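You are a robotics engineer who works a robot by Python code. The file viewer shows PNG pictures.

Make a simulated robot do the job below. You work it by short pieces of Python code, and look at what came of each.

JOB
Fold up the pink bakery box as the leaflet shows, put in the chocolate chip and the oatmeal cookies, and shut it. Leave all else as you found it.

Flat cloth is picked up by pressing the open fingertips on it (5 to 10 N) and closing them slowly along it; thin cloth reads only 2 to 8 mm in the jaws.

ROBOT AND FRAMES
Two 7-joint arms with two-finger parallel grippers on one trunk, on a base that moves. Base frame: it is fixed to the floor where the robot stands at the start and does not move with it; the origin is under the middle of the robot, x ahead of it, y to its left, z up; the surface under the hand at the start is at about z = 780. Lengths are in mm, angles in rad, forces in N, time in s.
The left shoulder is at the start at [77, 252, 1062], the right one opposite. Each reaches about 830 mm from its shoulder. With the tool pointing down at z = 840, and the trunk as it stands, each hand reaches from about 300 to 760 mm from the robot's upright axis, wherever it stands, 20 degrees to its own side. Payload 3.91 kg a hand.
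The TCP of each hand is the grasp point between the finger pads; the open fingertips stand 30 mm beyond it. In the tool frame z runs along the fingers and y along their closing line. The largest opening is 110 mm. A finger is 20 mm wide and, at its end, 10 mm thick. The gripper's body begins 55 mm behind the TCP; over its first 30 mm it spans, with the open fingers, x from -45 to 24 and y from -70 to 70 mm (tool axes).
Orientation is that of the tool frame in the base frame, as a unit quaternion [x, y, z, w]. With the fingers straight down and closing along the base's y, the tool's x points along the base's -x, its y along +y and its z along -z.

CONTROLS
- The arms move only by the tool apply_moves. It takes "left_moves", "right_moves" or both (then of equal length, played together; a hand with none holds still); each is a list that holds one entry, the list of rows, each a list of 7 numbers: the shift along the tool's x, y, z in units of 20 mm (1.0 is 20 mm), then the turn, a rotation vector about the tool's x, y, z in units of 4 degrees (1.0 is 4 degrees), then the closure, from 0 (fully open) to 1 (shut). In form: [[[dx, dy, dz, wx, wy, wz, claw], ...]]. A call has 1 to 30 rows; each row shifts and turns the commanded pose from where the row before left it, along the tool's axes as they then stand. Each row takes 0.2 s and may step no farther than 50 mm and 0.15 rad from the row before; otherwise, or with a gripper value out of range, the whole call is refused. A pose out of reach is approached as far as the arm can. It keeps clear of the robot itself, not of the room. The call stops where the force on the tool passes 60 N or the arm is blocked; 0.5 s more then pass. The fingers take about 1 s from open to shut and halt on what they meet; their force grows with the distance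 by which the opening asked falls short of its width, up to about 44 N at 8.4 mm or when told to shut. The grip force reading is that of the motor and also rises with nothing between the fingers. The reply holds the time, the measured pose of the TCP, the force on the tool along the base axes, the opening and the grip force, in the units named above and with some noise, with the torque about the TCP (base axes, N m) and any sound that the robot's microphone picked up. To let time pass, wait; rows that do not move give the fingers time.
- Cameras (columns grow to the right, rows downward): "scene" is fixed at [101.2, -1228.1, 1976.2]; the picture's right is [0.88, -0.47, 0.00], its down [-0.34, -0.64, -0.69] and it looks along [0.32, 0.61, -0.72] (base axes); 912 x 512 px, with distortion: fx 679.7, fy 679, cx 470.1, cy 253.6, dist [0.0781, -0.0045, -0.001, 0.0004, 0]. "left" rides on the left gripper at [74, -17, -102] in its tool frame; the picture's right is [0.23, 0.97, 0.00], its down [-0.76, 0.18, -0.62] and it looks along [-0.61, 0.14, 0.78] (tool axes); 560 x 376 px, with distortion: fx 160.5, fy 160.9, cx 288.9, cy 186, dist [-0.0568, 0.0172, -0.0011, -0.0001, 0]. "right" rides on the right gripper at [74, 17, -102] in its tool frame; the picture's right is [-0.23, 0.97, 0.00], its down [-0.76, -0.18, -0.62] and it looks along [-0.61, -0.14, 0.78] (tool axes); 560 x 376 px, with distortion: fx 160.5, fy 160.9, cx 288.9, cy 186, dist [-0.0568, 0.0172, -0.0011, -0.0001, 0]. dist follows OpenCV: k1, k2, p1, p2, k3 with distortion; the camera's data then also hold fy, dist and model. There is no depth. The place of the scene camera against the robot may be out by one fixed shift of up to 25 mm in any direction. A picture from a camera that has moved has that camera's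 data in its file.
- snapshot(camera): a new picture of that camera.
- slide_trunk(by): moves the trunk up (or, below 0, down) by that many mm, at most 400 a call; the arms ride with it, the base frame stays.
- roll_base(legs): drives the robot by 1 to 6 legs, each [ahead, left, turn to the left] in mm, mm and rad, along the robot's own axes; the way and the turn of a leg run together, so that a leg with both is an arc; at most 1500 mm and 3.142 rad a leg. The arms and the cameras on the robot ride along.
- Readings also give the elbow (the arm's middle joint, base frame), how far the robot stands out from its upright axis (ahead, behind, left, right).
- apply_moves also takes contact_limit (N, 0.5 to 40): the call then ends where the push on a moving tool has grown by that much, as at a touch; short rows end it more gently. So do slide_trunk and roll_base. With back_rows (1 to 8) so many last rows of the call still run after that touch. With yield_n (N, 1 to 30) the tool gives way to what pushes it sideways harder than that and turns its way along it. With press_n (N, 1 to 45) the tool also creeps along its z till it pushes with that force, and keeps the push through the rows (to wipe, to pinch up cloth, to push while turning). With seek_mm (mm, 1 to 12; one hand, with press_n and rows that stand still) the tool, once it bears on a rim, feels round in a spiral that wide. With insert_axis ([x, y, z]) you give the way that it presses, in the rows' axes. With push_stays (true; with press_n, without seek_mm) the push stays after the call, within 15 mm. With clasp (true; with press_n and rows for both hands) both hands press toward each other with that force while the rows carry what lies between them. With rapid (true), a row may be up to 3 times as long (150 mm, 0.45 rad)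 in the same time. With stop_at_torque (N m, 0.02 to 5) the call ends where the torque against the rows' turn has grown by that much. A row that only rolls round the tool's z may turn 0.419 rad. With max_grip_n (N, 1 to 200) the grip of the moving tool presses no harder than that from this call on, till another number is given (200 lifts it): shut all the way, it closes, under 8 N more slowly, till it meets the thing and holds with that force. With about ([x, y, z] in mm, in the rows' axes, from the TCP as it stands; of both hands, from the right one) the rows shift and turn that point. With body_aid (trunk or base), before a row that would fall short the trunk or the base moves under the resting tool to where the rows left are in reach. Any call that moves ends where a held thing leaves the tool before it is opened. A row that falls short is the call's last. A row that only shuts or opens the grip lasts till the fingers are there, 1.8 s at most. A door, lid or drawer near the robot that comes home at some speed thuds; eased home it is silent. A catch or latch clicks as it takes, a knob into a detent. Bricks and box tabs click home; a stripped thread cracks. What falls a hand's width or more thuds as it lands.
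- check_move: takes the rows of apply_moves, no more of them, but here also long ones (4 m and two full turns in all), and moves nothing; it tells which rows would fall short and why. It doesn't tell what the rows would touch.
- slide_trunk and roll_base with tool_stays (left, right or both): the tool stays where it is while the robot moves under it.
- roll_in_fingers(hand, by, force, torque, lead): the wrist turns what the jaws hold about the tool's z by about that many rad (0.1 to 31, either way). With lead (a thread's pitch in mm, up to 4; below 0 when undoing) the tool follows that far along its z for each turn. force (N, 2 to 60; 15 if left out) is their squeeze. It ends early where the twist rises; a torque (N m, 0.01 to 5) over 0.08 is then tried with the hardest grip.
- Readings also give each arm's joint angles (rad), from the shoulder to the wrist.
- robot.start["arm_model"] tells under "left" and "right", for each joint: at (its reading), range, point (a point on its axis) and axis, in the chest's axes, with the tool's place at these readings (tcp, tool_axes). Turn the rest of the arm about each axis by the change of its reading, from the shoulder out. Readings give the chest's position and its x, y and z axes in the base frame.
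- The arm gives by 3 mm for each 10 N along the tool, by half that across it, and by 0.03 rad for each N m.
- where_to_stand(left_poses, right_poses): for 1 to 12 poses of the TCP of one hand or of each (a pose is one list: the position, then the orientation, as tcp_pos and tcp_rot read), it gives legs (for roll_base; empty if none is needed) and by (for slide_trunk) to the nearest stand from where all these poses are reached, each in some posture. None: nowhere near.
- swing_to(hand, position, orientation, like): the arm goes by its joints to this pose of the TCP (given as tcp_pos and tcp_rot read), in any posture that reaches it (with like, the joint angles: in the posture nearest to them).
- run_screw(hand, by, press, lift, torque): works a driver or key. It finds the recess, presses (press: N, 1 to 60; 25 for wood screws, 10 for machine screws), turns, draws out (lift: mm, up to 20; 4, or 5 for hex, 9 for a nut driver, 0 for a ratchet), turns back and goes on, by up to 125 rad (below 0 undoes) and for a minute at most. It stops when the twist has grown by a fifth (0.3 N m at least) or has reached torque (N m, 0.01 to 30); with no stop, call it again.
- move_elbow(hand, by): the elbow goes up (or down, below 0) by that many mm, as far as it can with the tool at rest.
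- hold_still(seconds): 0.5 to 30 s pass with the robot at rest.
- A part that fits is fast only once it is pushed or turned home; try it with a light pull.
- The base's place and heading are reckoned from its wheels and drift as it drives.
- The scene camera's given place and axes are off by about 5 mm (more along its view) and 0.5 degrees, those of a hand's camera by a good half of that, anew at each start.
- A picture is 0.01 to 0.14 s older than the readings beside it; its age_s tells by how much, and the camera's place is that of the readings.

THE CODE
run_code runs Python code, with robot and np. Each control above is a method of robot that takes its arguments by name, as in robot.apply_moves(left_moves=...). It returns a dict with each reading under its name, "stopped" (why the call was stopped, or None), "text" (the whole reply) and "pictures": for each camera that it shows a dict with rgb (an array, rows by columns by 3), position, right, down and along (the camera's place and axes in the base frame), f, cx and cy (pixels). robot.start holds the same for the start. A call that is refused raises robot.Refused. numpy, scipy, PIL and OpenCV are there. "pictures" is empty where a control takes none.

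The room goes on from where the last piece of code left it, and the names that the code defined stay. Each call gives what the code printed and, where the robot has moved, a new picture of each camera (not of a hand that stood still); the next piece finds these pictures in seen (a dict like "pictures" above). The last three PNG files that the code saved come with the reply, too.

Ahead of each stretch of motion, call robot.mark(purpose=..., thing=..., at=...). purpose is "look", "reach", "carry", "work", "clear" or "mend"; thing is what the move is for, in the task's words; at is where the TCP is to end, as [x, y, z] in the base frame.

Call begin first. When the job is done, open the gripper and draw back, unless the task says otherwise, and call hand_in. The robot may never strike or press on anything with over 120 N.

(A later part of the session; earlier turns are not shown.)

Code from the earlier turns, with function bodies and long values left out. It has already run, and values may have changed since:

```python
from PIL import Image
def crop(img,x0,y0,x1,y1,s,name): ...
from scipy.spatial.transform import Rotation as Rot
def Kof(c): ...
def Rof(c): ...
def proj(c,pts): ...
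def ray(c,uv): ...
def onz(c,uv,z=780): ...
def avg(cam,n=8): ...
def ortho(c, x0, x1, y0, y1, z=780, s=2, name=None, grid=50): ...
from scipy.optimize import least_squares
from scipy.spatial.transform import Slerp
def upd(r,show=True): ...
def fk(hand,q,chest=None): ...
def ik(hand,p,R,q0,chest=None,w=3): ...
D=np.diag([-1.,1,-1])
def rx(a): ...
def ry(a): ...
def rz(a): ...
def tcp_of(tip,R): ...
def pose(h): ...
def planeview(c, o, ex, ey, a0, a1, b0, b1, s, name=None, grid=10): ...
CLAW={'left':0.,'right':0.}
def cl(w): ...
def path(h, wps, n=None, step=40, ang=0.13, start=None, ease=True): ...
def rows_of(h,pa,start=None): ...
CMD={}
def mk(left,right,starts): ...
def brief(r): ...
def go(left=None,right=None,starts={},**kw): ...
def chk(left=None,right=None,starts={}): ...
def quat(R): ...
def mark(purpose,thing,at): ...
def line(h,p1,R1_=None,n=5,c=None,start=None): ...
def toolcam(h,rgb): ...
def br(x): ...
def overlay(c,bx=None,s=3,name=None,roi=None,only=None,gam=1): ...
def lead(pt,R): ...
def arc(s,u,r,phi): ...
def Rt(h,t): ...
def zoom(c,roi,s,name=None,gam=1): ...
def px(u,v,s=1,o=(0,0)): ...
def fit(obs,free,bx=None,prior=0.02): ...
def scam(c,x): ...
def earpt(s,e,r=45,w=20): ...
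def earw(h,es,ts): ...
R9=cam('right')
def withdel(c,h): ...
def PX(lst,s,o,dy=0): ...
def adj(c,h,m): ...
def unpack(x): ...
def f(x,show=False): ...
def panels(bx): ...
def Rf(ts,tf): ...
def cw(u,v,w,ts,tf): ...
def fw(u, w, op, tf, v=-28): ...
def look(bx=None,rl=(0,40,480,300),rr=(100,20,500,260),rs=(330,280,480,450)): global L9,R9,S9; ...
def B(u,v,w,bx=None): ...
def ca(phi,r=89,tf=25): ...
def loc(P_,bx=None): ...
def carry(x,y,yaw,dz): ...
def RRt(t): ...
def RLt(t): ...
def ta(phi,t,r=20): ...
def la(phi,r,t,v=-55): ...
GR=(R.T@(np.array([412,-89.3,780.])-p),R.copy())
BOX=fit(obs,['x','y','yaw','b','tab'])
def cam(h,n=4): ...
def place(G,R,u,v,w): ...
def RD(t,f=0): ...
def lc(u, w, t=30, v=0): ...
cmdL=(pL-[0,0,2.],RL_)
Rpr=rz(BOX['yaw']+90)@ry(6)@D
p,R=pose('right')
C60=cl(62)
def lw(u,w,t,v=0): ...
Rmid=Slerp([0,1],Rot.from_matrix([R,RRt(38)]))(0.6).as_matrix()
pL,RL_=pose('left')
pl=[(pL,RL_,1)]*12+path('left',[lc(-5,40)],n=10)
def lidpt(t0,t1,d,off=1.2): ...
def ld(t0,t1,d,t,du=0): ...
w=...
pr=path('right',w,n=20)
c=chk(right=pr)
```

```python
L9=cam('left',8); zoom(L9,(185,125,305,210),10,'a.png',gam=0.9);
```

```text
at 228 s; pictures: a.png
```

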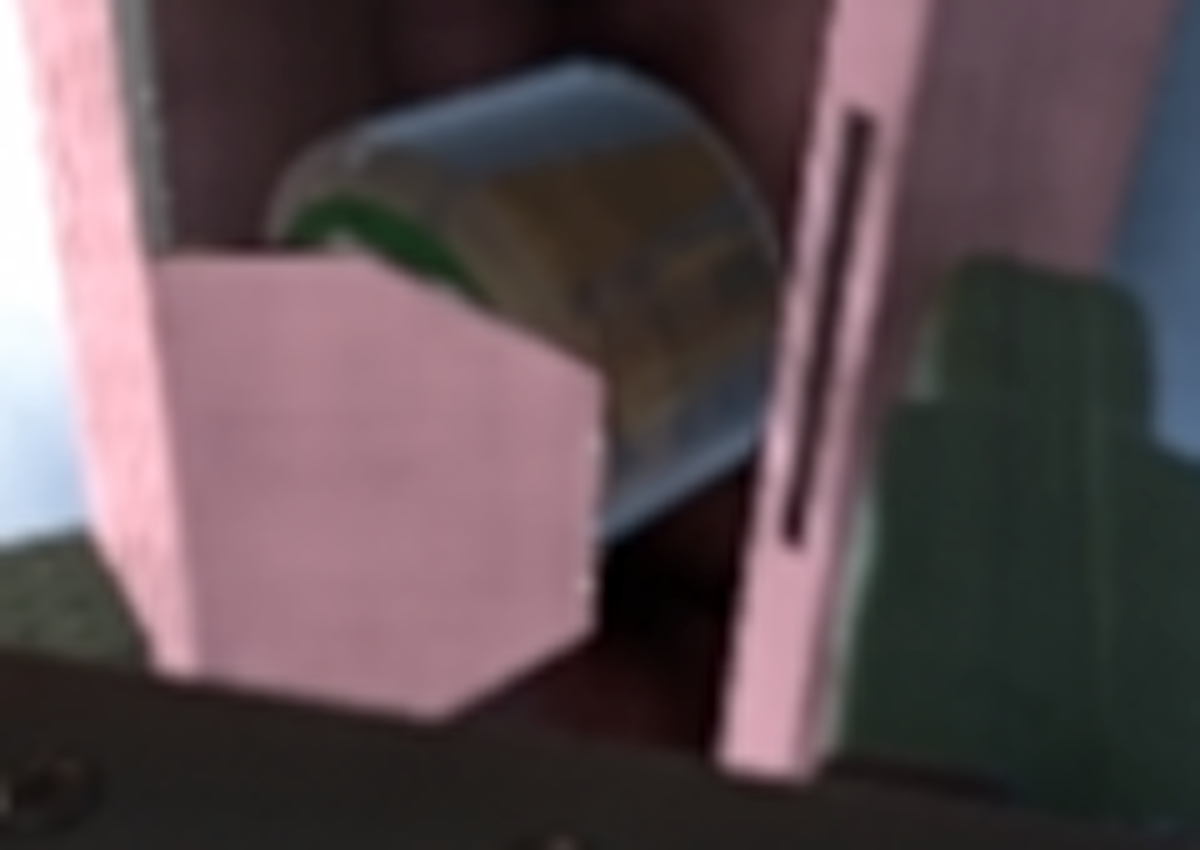

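```python
def pts(b):
    a=np.radians(b['b']);e=a+np.radians(b['l']);g=e+np.radians(b['tab'])
    dv=lambda t:np.array([np.cos(t),0,np.sin(t)]); nv=lambda t:0.8*np.array([np.sin(t),0,-np.cos(t)]); Vv=np.array([0,1.,0])
    h0=np.array([116.5,0,0]);h1=h0+54.5*dv(a);h2=h1+113.3*dv(e); o={}
    for s,n in((-1,'n'),(1,'f')):
        o['slot'+n]=np.array([3.3,s*23.1,53]); o['tip'+n]=h2+27*dv(g)+nv(g)+s*13.2*Vv; o['sh'+n]=h2+12.8*dv(g)+nv(g)+s*22.4*Vv
        o['root'+n]=h2+nv(g)+s*21.8*Vv; o['lc'+n]=h2+nv(e)+s*91.4*Vv; o['bt'+n]=h1+(nv(a)+nv(e))/2+s*91.4*Vv; o['bb'+n]=h0+nv(a)+s*91.4*Vv
        o['ft'+n]=np.array([-0.8,s*91.2,52.4]); o['fb'+n]=np.array([-0.8,s*91.2,0])
    return o
def fit2(obs,free=('x','y','yaw','b','l','tab')):
    x0=np.r_[[BOX[k] for k in free],np.zeros(6)]; n=len(free)
    def f(x):
        b=dict(BOX,**dict(zip(free,x[:n]))); o=pts(b)
        r=[(proj(c,B(*o[k],b)+(x[n:n+3] if h=='l' else x[n+3:]))-u)/0.5 for h,c,k,u in obs]
        return np.r_[np.concatenate(r),x[n:]/1.2,(x[:n]-x0[:n])/10]
    s=least_squares(f,x0,loss='soft_l1'); b=dict(BOX,**dict(zip(free,map(float,s.x[:n]))))
    print({k:round(b[k],1) for k in free},s.x[n:]); print({k:np.round(r*0.5,1).tolist() for (_,_,k,_),r in zip(obs,s.fun[:2*len(obs)].reshape(-1,2))})
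    o=pts(b); print('tip',o['tipn'],'root',o['rootn']); return b,s.x[n:n+3],s.x[n+3:]
o=(185,125); ol=(140,0); orr=(60,0)
obs=[('l',L9,k,px(a,b_,10,o)) for k,a,b_ in[('slotn',864,110),('slotf',792,546),('tipn',603,375),('tipf',594,630),('shn',365,253),('shf',440,721),('rootn',160,258)]]
obs+=[('l',L9,'ftn',px(464,85,3,ol)),('l',L9,'fbn',px(550,140,3,ol))]
obs+=[('r',R9,k,px(a,b_,3,orr)) for k,a,b_ in[('bbn',928,34),('btn',1011,99),('lcn',979,536),('bbf',371,212),('btf',320,298),('lcf',486,619)]]
b,oL,oR=fit2(obs)
for h in('left','right'):
    p,R=pose(h); print(h,loc(p+30*R[:,2]-(10*R[:,1]+oL if h=='left' else 10*R[:,0]+oR),b))
```

```text
{'x': 492.8, 'y': -496.9, 'yaw': -87.4, 'b': 90.5, 'l': 61.3, 'tab': 82.4} [ 0.99  0.63 -0.96 -1.05 -0.55 -0.55]
{'slotn': [-0.5, -0.3], 'slotf': [-0.1, 0.0], 'tipn': [-0.1, -1.1], 'tipf': [-0.8, 1.5], 'shn': [2.0, -0.6], 'shf': [-3.7, 2.8], 'rootn': [0.3, -0.1], 'ftn': [0.0, 0.1], 'fbn': [0.7, 0.2], 'bbn': [-0.1, 0.0], 'btn': [0.1, 0.1], 'lcn': [0.1, -0.9], 'bbf': [0.2, -0.2], 'btf': [-0.6, 1.4], 'lcf': [0.1, 0.1]}
tip [ -0.2  -13.2   86.71] root [ 15.62 -21.8  108.6 ]
left [-0.65 -0.06 40.24]
right [41.95  2.08 95.5 ]
at 228 s; pictures: none, as the robot has not moved
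```

```python
BOX=dict(b,tab=85)
def tr(beta,d=65.3,du=0,t=20):
    u,w=lidpt(90,90-beta,d,0.8); R=RRt(t); return (B(u+du,2,w)+oR-10*R[:,0]-30*R[:,2],R,C60)
def lco(u,w): a=lc(u,w); return (a[0]+oL,a[1],1)
pr=path('right',[tr(20),tr(17)],n=5)
pl=path('left',[lco(-6,48),lco(-8,62),lco(-6,69)],n=5)
c=chk(left=pl,right=pr)
if 'every row' in c['text']:
    mark('work','lid tab of the box',lco(2.5,68)[0]); go(left=pl,right=pr)
    L8=cam('left',6)
    go(left=path('left',[lco(2.5,68)],n=4))
L9=cam('left',8); R9=cam('right')
Image.fromarray(np.hstack([zoom(c_,(225,100,300,200),9,gam=0.9) for c_ in(L8,L9)])).save('a.png')
overlay(R9,dict(BOX,l=73),s=3,roi=(60,0,500,260),name='c.png',gam=1.6,only=['lid','back']);
```

```text
every row is in reach
t 229.3 stopped: None
  left tcp [ 493.9 -467.3  871.9] tip [ 494.39 -482.25  845.89] z [ 0.02 -0.5  -0.87] F [-0.3, -0.2, -0.8] T [-0.01, 0.0, 0.02] w 0.0 g 20.5
  right tcp [ 497.2 -552.8  886.8] tip [ 496.77 -542.49  858.63] z [-0.01  0.34 -0.94] F [0.2, -0.2, 1.7] T [-0.02, 0.02, 0.03] w 63.8 g 0.1
  > left joints allow a turn about the tool's z of: [4.014, -2.094]
  > right joints allow a turn about the tool's z of: [3.491, -2.443]
t 230.4 stopped: None
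  left tcp [ 493.5 -474.4  868.1] tip [ 494.32 -489.29  842.07] z [ 0.03 -0.5  -0.87] F [0.4, -0.2, 0.2] T [0.0, 0.02, -0.01] w 0.0 g 20.9
  right tcp [ 496.9 -552.4  886.7] tip [ 496.51 -542.13  858.52] z [-0.01  0.34 -0.94] F [0.2, -0.2, 0.7] T [-0.02, 0.0, -0.02] w 63.6 g 0.1
  > left joints allow a turn about the tool's z of: [4.014, -2.094]
at 230 s; pictures: scene, right, left, a.png, c.png
```

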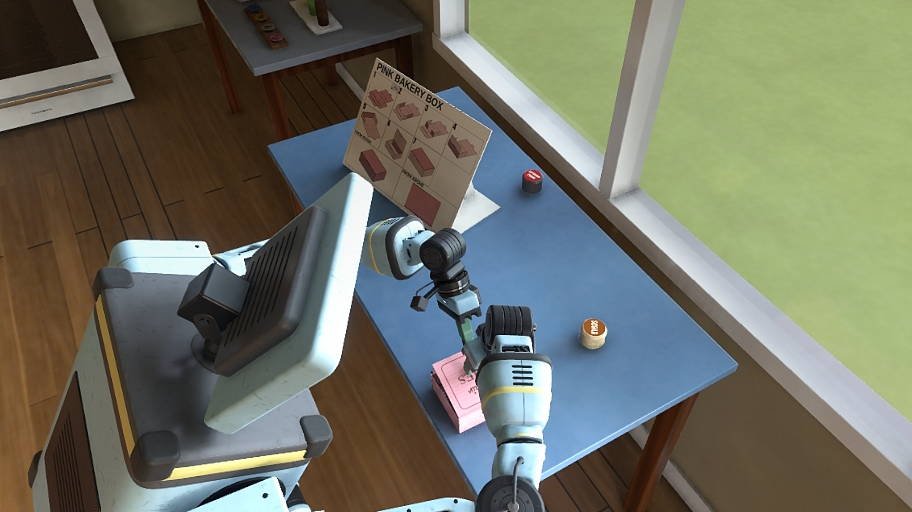

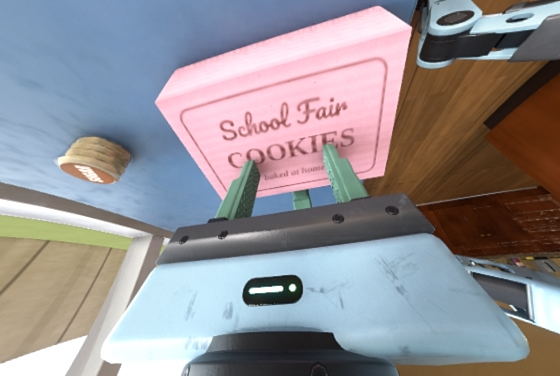

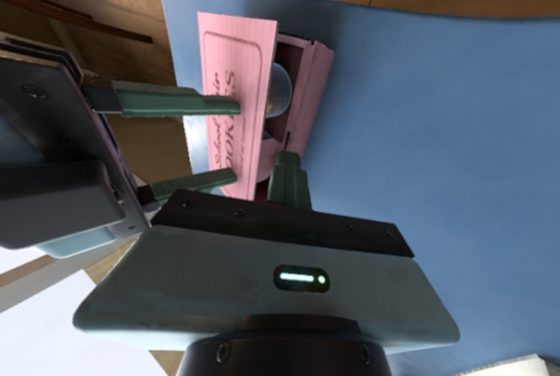

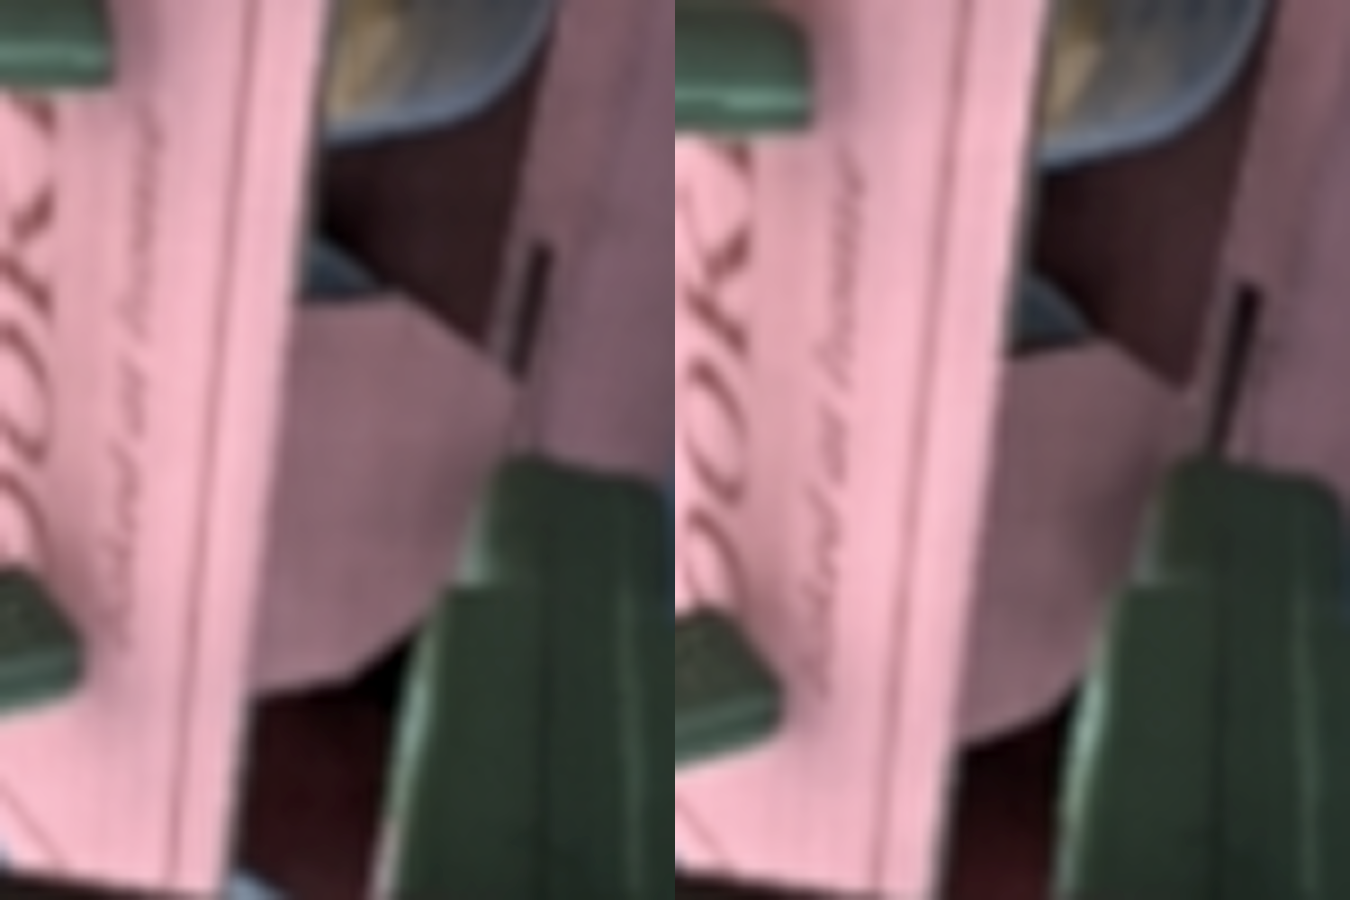

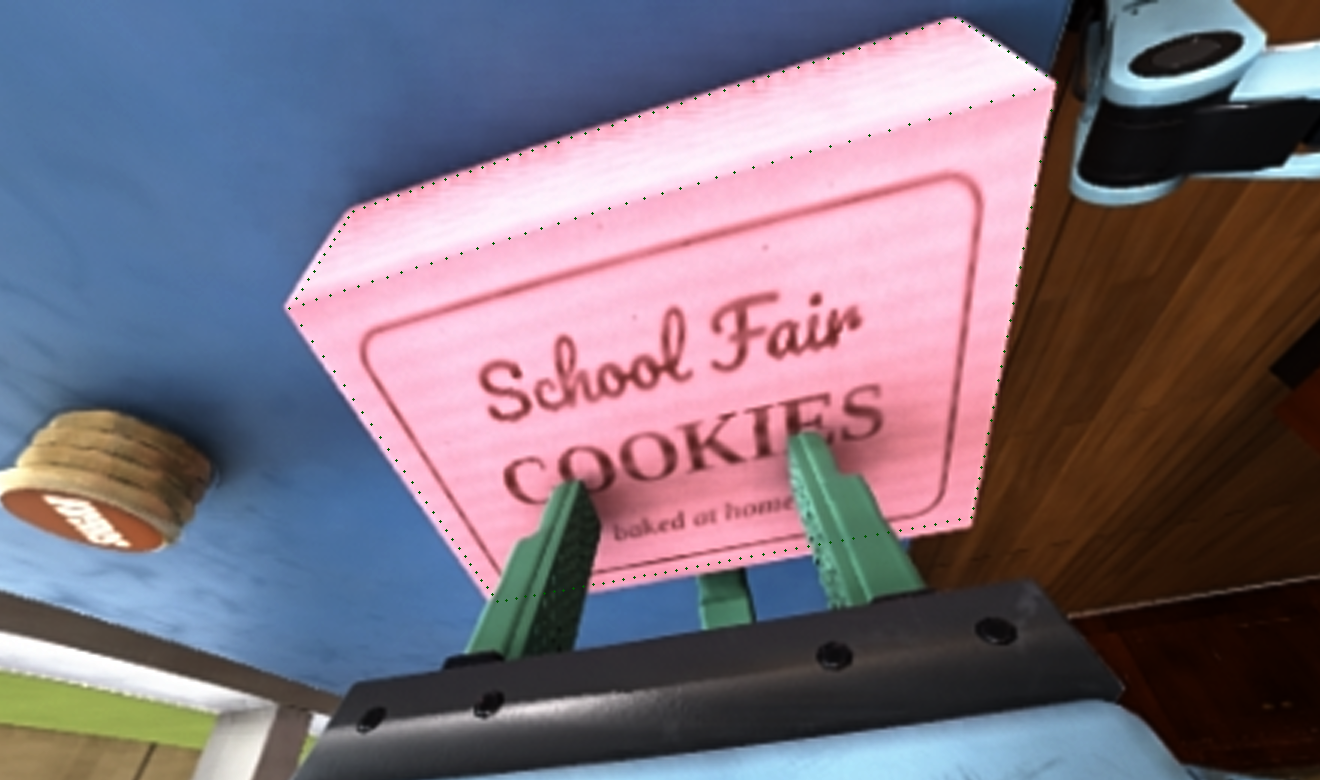

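```python
_pts=pts
def pts(b):
    o=_pts(b); g=np.radians(b['b']+b['l']+b['tab']); d=np.array([np.cos(g),0,np.sin(g)])
    for s,n in((-1,'n'),(1,'f')):
        o['tip'+n][1]=s*12.2; o['sh'+n][1]=s*22; o['sh'+n]+=0.5*d
    return o
o=(225,100)
obs=[('l',L9,k,px(a,b_,9,o)) for k,a,b_ in[('slotn',573,285),('tipn',515,397),('shn',430,342)]]
obs+=[('l',L9,'lcn',px(277,21)),('l',L9,'ftn',px(316,39.5)),('l',L9,'fbn',px(335,52)),('l',L9,'btn',px(197,12.5))]
obs+=[('r',R9,k,px(a,b_,3,orr)) for k,a,b_ in[('bbn',955,18),('btn',1055,82),('lcn',972,525),('bbf',348,209),('btf',285,308),('lcf',497,608)]]
b,oL,oR=fit2(obs)
for h in('left','right'):
    p,R=pose(h); print(h,loc(p+30*R[:,2]-(10*R[:,1]+oL if h=='left' else -10*R[:,0]+oR),b))
zoom(L9,(180,0,350,110),7,'a.png',gam=0.9);
```

```text
{'x': 493.9, 'y': -495.9, 'yaw': -87.4, 'b': 90.4, 'l': 72.6, 'tab': 99.3} [ 0.42  0.73 -1.3  -0.4  -0.7   0.6 ]
{'slotn': [0.0, 0.1], 'tipn': [-0.3, 0.5], 'shn': [1.2, -0.6], 'lcn': [-0.1, -0.9], 'ftn': [-0.6, 0.5], 'fbn': [0.6, 0.9], 'btn': [0.4, 0.4], 'bbn': [-0.3, -0.7], 'bbf': [0.3, 0.3], 'btf': [-0.1, 0.4], 'lcf': [-0.9, -0.6]}
tip [  3.33 -12.2   61.02] root [  6.97 -21.8   87.77]
left [ 2.82  0.28 67.34]
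right [55.02  0.96 73.49]
at 230 s; pictures: a.png
```

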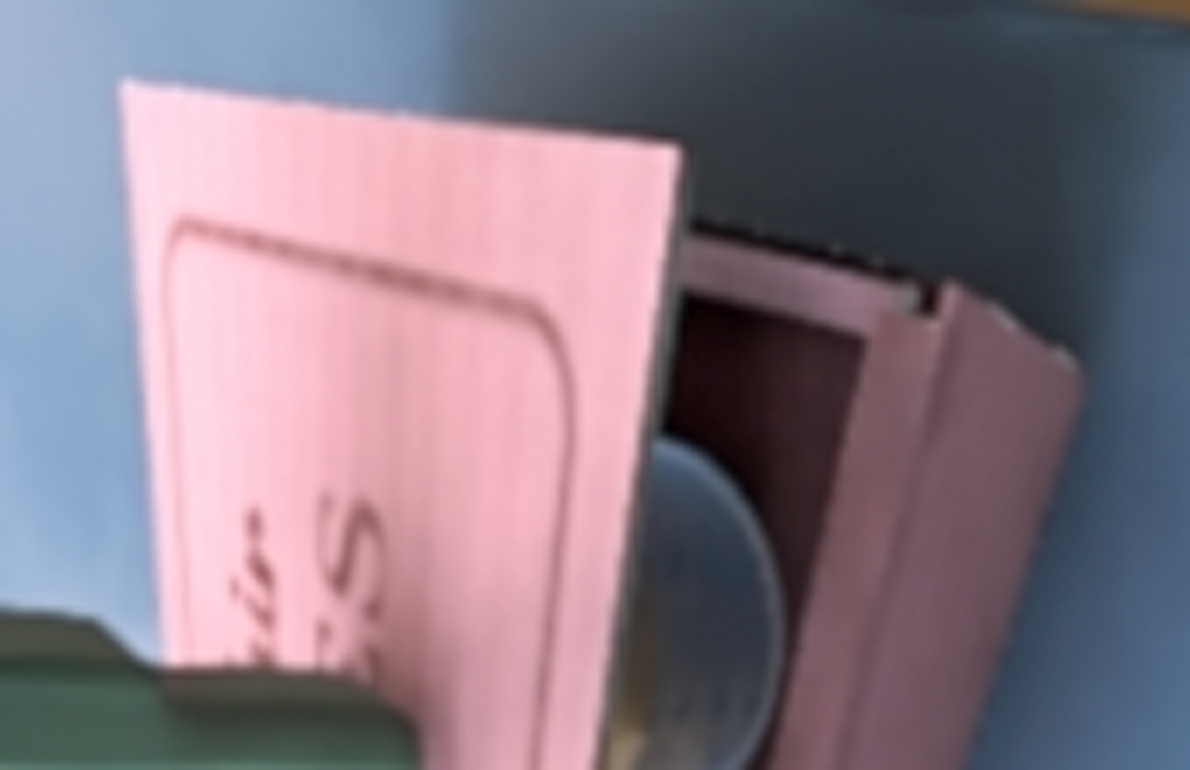

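```python
BOX=dict(b)
print(BOX,oL,oR)
print(pose('left')[0],pose('right')[0])
L9=cam('left',8); R9=cam('right',8); S9=cam('scene',4)
zoom(L9,(225,100,300,200),9,'a.png')
from PIL import Image
Image.fromarray(np.clip(L9['rgb'],0,255).astype(np.uint8)).resize((1120,752),Image.LANCZOS).save('b.png')
Image.fromarray(np.clip(R9['rgb'],0,255).astype(np.uint8)).resize((1120,752),Image.LANCZOS).save('c.png')
```

```text
{'x': 493.89542031330427, 'y': -495.8804735486747, 'z': 781, 'yaw': -87.4341457978027, 'sl': 90, 'sr': 90, 'el': 90, 'er': 90, 'f': 90, 't1': 90, 't2': 90, 'b': 90.42278695903387, 'l': 72.55692279263613, 'tab': 99.28358138477392, 'pitch': 0, 'roll': 0} [ 0.42  0.73 -1.3 ] [-0.4 -0.7  0.6]
[ 493.5 -474.4  868.1] [ 496.9 -552.4  886.7]
at 230 s; pictures: a.png, b.png, c.png
```

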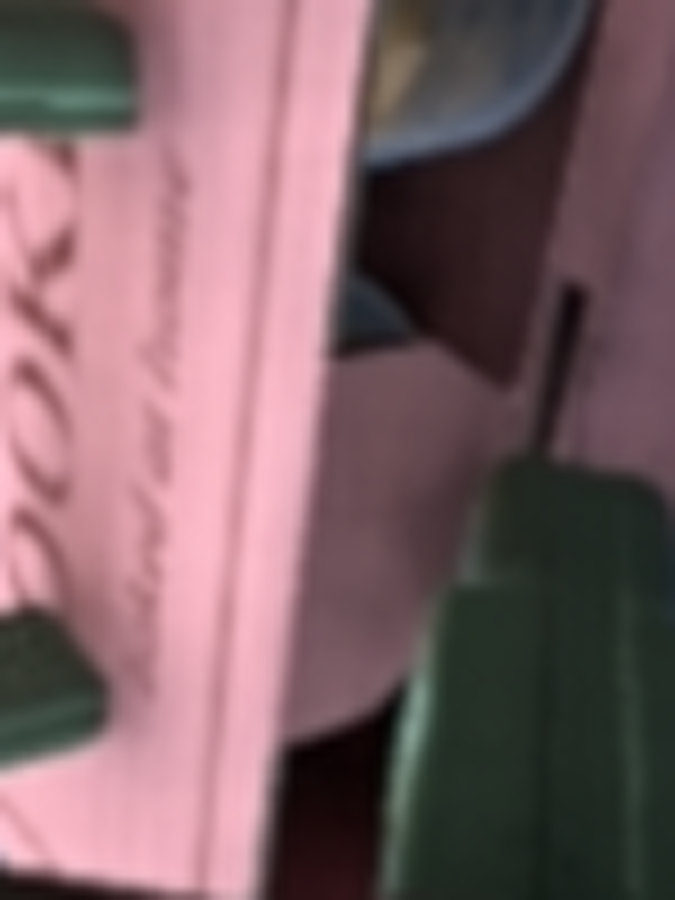

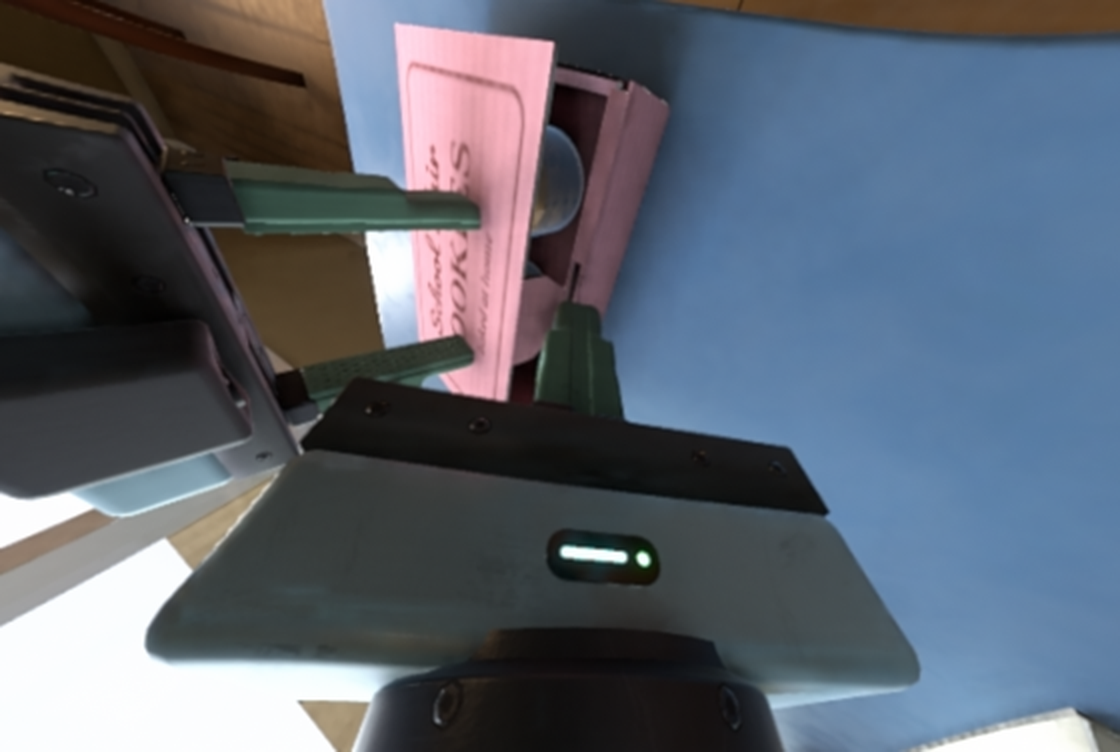

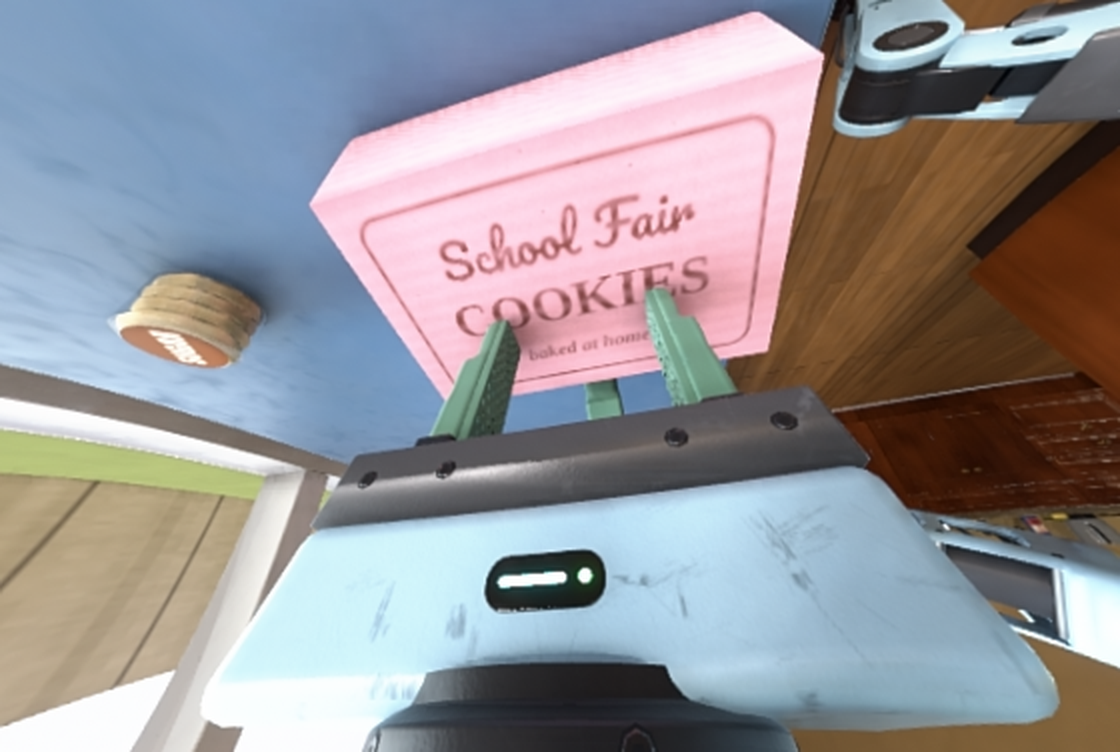

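```python
print(tr(17)[0],tr(17.4)[0],pose('right')[0],CMD['right'][0]); print(lco(2.8,67.3)[0],pose('left')[0],CMD['left'][0])
pr=path('right',[tr(14.5),tr(12.3)],n=6)
pl=path('left',[lco(2.3,60)],n=6)
print(pr[-1][0],pl[-1][0])
mark('work','lid tab of the pink bakery box',pr[-1][0])
r=go(left=pl,right=pr,contact_limit=3.5)
L9=cam('left',8)
zoom(L9,(240,105,320,195),10,'a.png')
```

```text
[ 497.96 -551.59  887.57] [ 497.97 -551.73  888.01] [ 496.9 -552.4  886.7] [ 496.25 -552.43  886.42]
[ 493.38 -474.31  867.98] [ 493.5 -474.4  868.1] [ 492.81 -475.11  869.02]
[ 497.9  -550.17  882.41] [ 493.36 -473.81  860.68]
t 232.0 stopped: None
  left tcp [ 491.7 -475.2  860.7] tip [ 492.48 -490.19  834.72] z [ 0.03 -0.5  -0.87] F [-0.3, 0.0, -0.2] T [0.02, -0.01, 0.01] w 0.0 g 20.8
  right tcp [ 498.8 -551.3  882.1] tip [ 498.41 -540.95  853.95] z [-0.01  0.35 -0.94] F [0.1, -0.4, 1.9] T [0.03, 0.02, 0.0] w 63.6 g 0.0
  > left joints allow a turn about the tool's z of: [4.014, -2.269]
  > right joints allow a turn about the tool's z of: [3.491, -2.443]
at 232 s; pictures: scene, right, left, a.png
```

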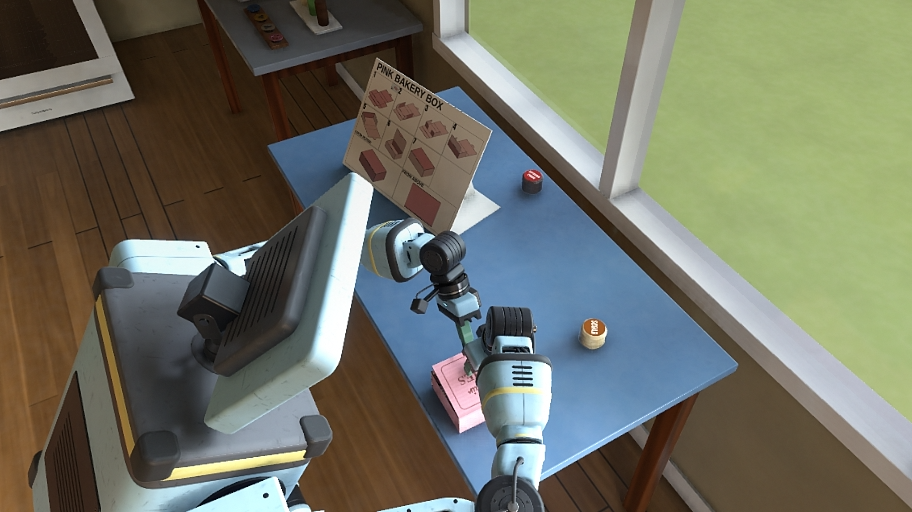

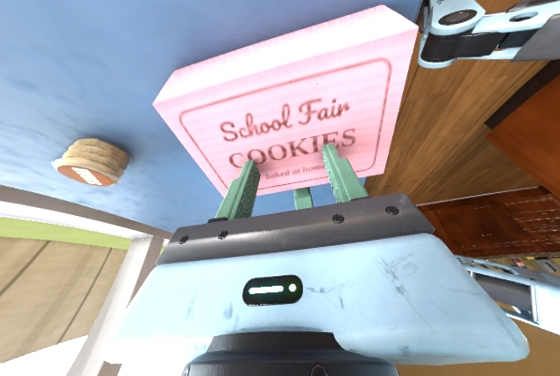

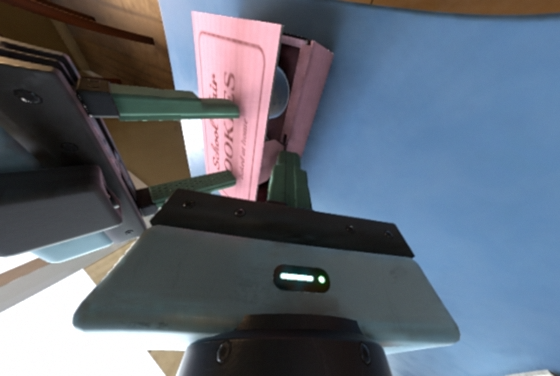

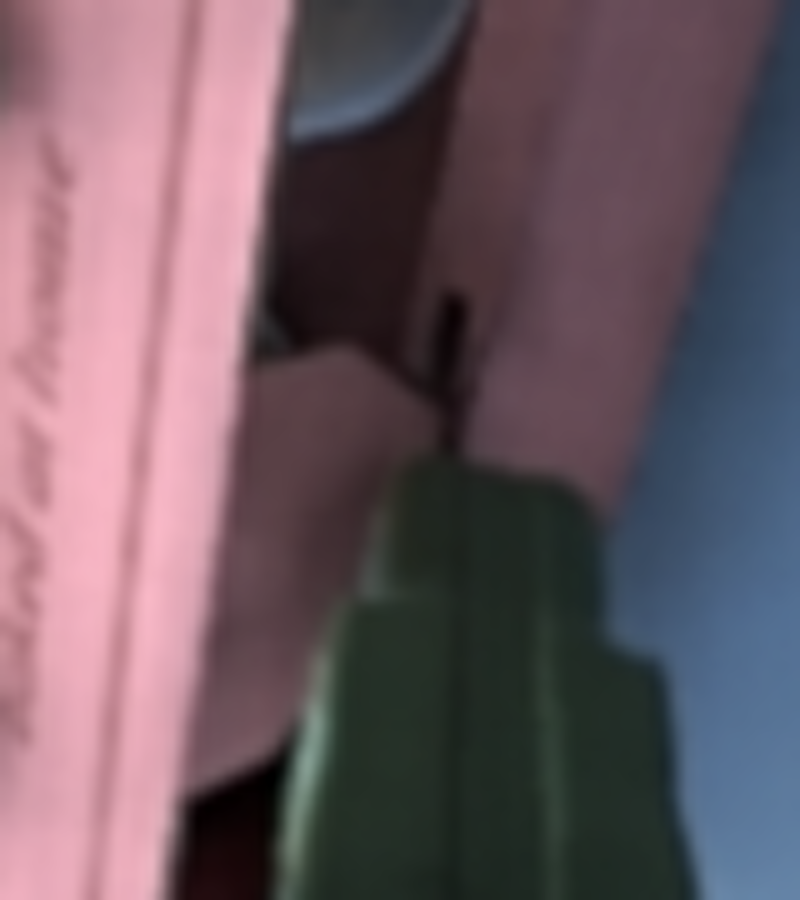

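```python
st=(CMD['right'][0],CMD['right'][1])
pr=path('right',[tr(10),tr(8)],n=5,start=st)
mark('work','lid tab of the pink bakery box',pr[-1][0])
r=go(right=pr,starts={'right':st},contact_limit=3)
L9=cam('left',8)
zoom(L9,(240,105,320,195),10,'a.png',gam=0.8)
```

```text
t 233.5 stopped: None
  left tcp [ 491.6 -475.4  860.5] tip [ 492.38 -490.39  834.52] z [ 0.03 -0.5  -0.87] F [-0.3, 0.4, 0.2] T [-0.01, -0.01, 0.06] w 0.0 g 20.9
  right tcp [ 497.3 -549.8  879. ] tip [ 496.87 -539.49  850.83] z [-0.01  0.34 -0.94] F [-0.2, 0.2, 0.6] T [0.01, -0.01, 0.01] w 63.6 g 0.0
  > right joints allow a turn about the tool's z of: [3.491, -2.443]
at 234 s; pictures: scene, right, a.png
```

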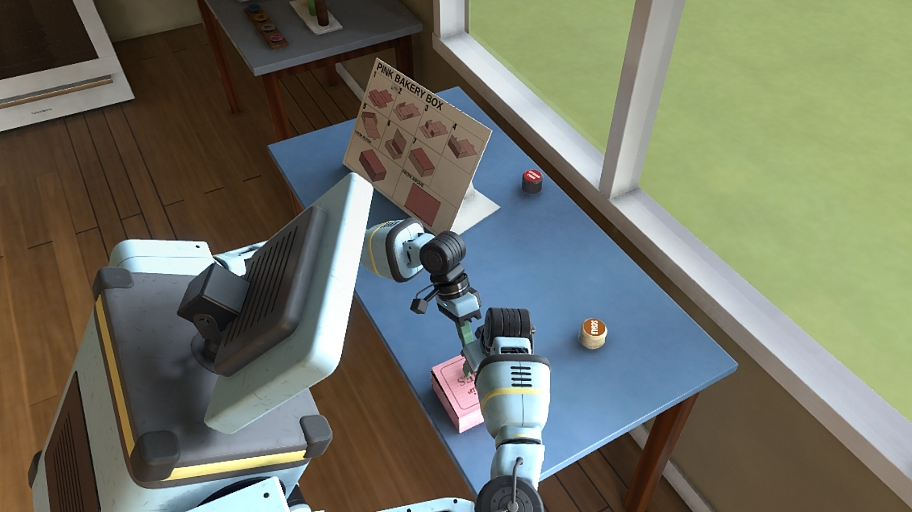

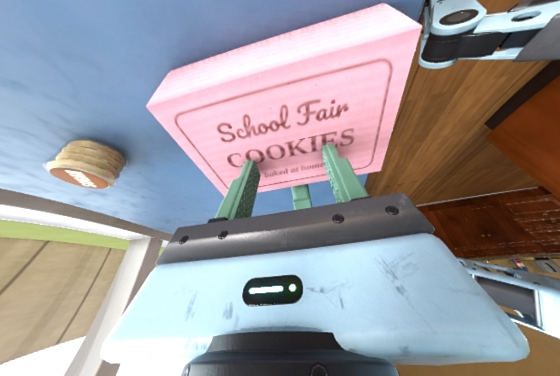

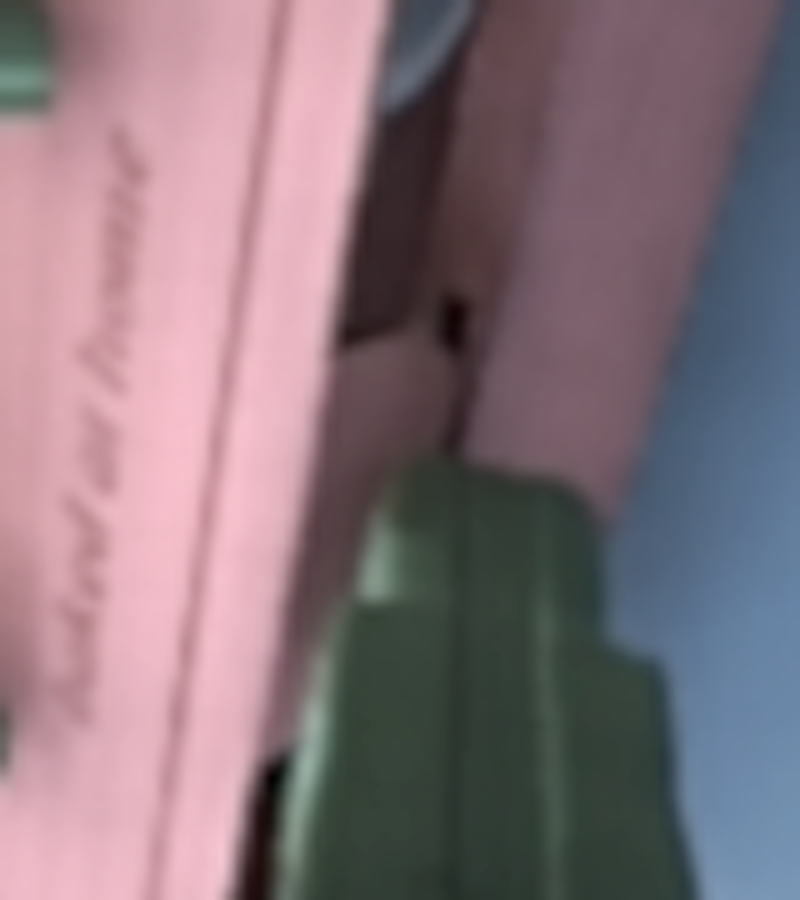

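```python
st=(CMD['right'][0],CMD['right'][1]); sl=(CMD['left'][0],CMD['left'][1])
pr=path('right',[tr(4),tr(0),tr(-3)],n=8,start=st)
a=lco(-18,78)
pl=path('left',[lco(-8,64),a],n=8,start=sl)
print([np.round(p[0],1) for p in pr])
mark('work','lid of the pink bakery box',pr[-1][0])
r=go(left=pl,right=pr,starts={'right':st,'left':sl},contact_limit=10)
L9=cam('left',8)
zoom(L9,(170,0,350,200),5,'a.png',gam=0.8)
```

```text
[array([ 497.8, -549.1,  876.5]), array([ 497.8, -548.9,  875. ]), array([ 497.8, -548.7,  873.3]), array([ 497.8, -548.6,  871.4]), array([ 497.8, -548.5,  869.5]), array([ 497.8, -548.5,  867.7]), array([ 497.8, -548.5,  866.2]), array([ 497.8, -548.6,  865.1])]
t 235.7 stopped: None
  left tcp [ 490.7 -454.2  878.6] tip [ 491.48 -469.25  852.66] z [ 0.03 -0.5  -0.86] F [-0.3, -0.2, 0.6] T [0.01, 0.01, -0.02] w 0.0 g 20.4
  right tcp [ 499.  -549.7  869. ] tip [ 498.61 -539.35  840.85] z [-0.01  0.35 -0.94] F [0.6, -0.2, 4.9] T [0.03, 0.08, -0.04] w 63.6 g 0.0
  > left joints allow a turn about the tool's z of: [3.84, -1.92]
  > right joints allow a turn about the tool's z of: [3.491, -2.443]
  > heard: click
at 236 s; pictures: scene, right, left, a.png
```

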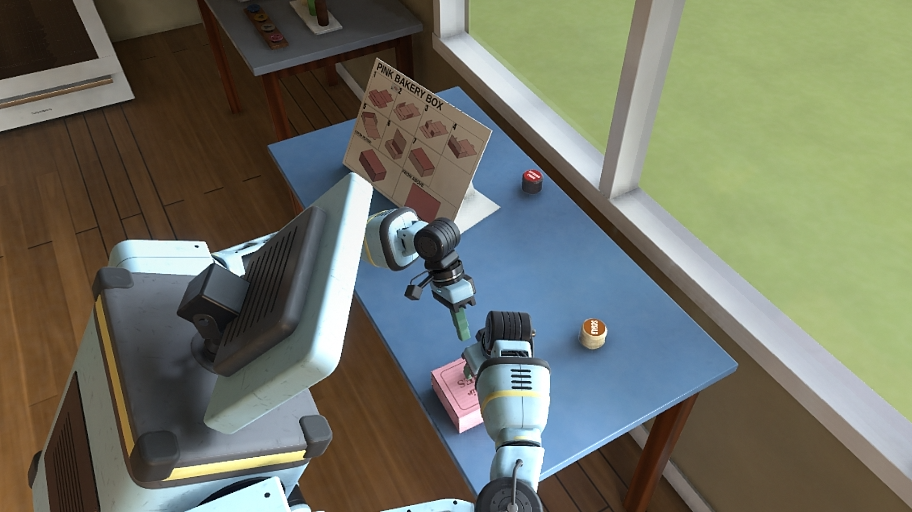

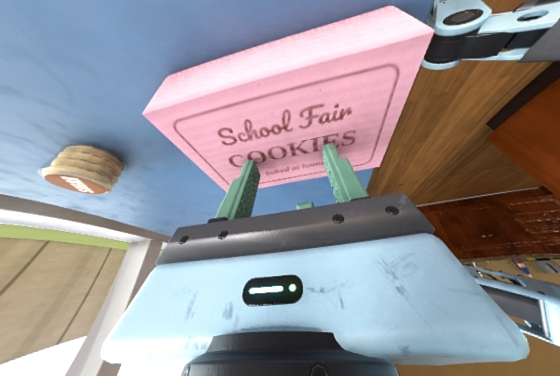

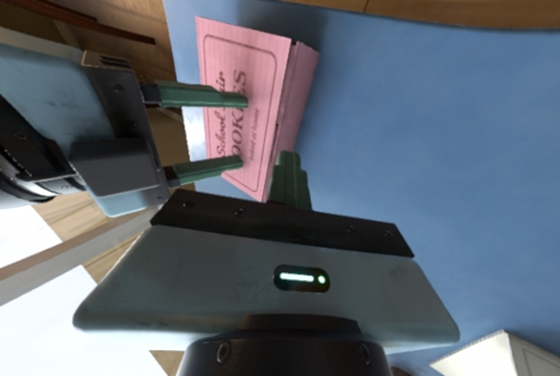

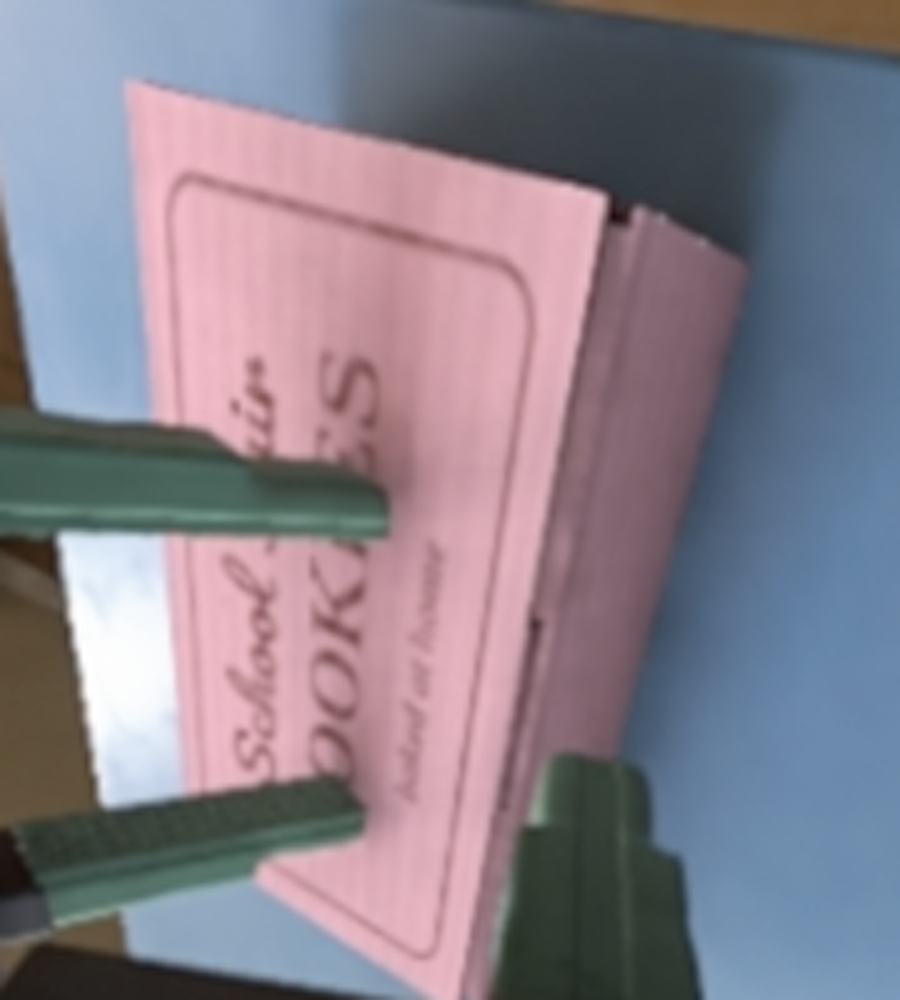

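```python
Lpress=L9
st=(CMD['right'][0],CMD['right'][1])
R_=st[1]
wp=[(np.array([497.8,-551,890.]),R_,C60),(np.array([490,-610,985.]),R_,0)]
pr=path('right',wp,n=6,start=st)
c=chk(right=pr); print(c['text'][:200])
if 'every row' in c['text']:
    mark('clear','pink bakery box',pr[-1][0])
    r=go(right=pr,starts={'right':st})
L9=cam('left',8)
a1=zoom(Lpress,(220,10,340,190),5,gam=0.8); a2=zoom(L9,(220,10,340,190),5,gam=0.8)
Image.fromarray(np.hstack([a1,a2])).save('a.png')
```

```text
every row is in reach
every row is in reach
t 237.4 stopped: None
  left tcp [ 491.2 -454.3  878.7] tip [ 491.98 -469.35  852.76] z [ 0.03 -0.5  -0.86] F [0.0, 0.1, 1.1] T [0.01, 0.03, 0.02] w 0.0 g 20.2
  right tcp [ 490.5 -614.3  984.7] tip [ 490.15 -603.99  956.53] z [-0.01  0.34 -0.94] F [0.4, 0.4, -0.5] T [-0.06, 0.0, 0.0] w 110.0 g 0.2
  > right joints allow a turn about the tool's z of: [3.491, -2.443]
at 237 s; pictures: scene, right, a.png
```

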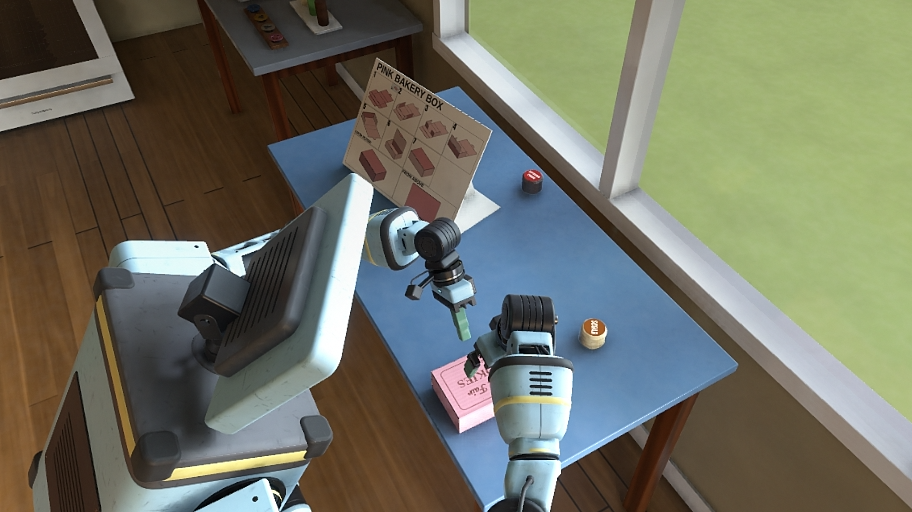

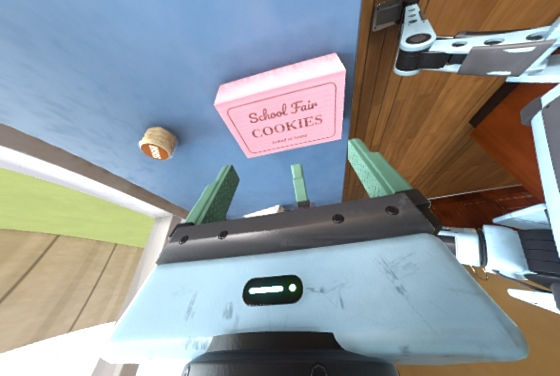

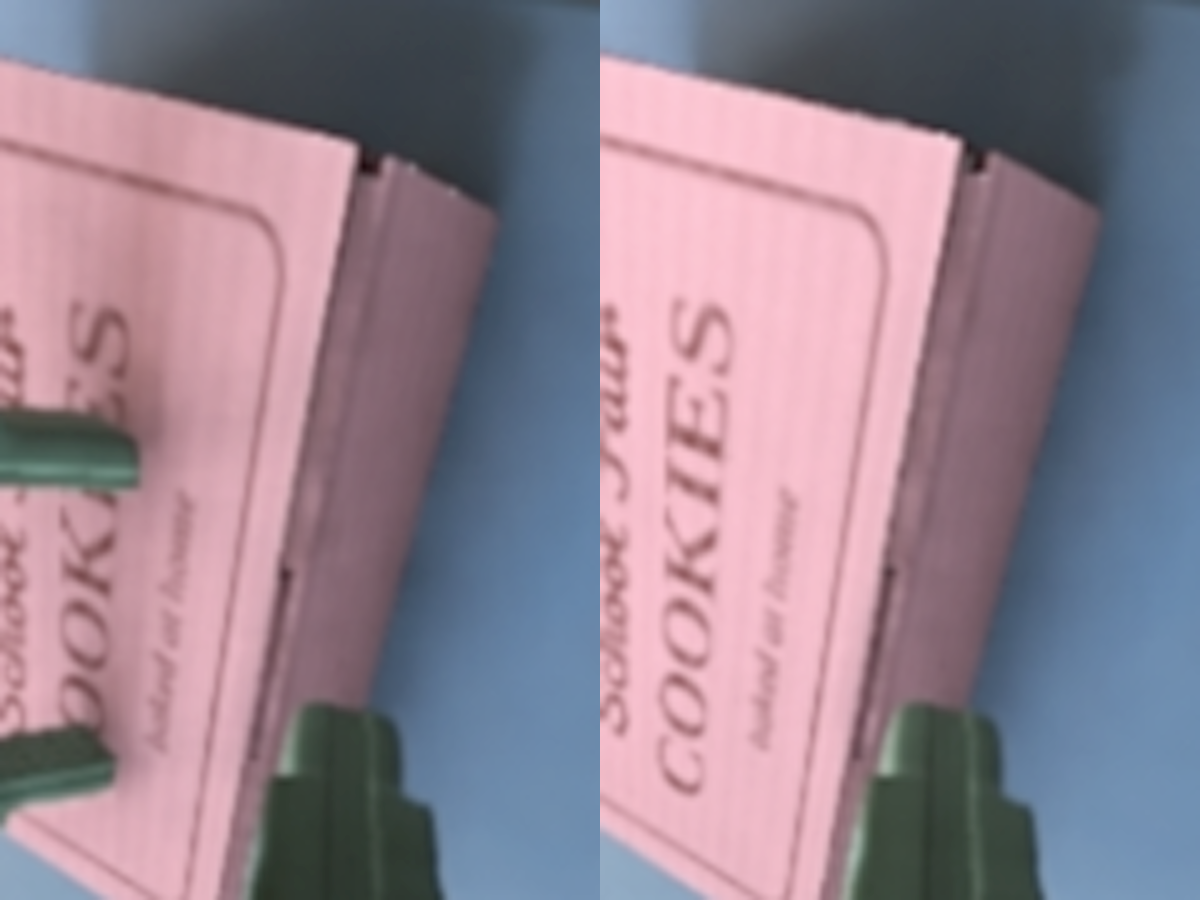

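```python
sl=(CMD['left'][0],CMD['left'][1])
R_=sl[1]
wp=[(np.array([486,-440,915.]),R_,0.8),(np.array([470,-415,985.]),R_,0)]
pl=path('left',wp,n=6,start=sl)
c=chk(left=pl); print(c['text'][:200])
if 'every row' in c['text']:
    mark('clear','pink bakery box',pl[-1][0])
    r=go(left=pl,starts={'left':sl})
L9=cam('left',8); R9=cam('right',8); S9=cam('scene',4)
a1=zoom(L9,(170,50,330,210),5,gam=0.8); a2=zoom(R9,(200,30,360,190),5,gam=1.6)
Image.fromarray(np.hstack([a1,a2])).save('a.png')
s0=robot.start['pictures']['scene']
Image.fromarray(np.hstack([zoom(s0,(250,40,750,512),2),zoom(S9,(250,40,750,512),2)])).save('b.png')
```

```text
every row is in reach
every row is in reach
t 239.0 stopped: None
  left tcp [ 467.3 -416.6  983. ] tip [ 468.05 -431.59  957.02] z [ 0.02 -0.5  -0.87] F [-0.5, -0.5, -0.3] T [0.01, 0.0, 0.01] w 109.9 g 0.1
  right tcp [ 490.3 -614.7  984.7] tip [ 489.95 -604.39  956.53] z [-0.01  0.34 -0.94] F [-0.4, 0.0, -0.3] T [0.0, -0.03, 0.03] w 110.0 g 0.0
  > left joints allow a turn about the tool's z of: [4.014, -1.92]
at 239 s; pictures: scene, left, a.png, b.png
```

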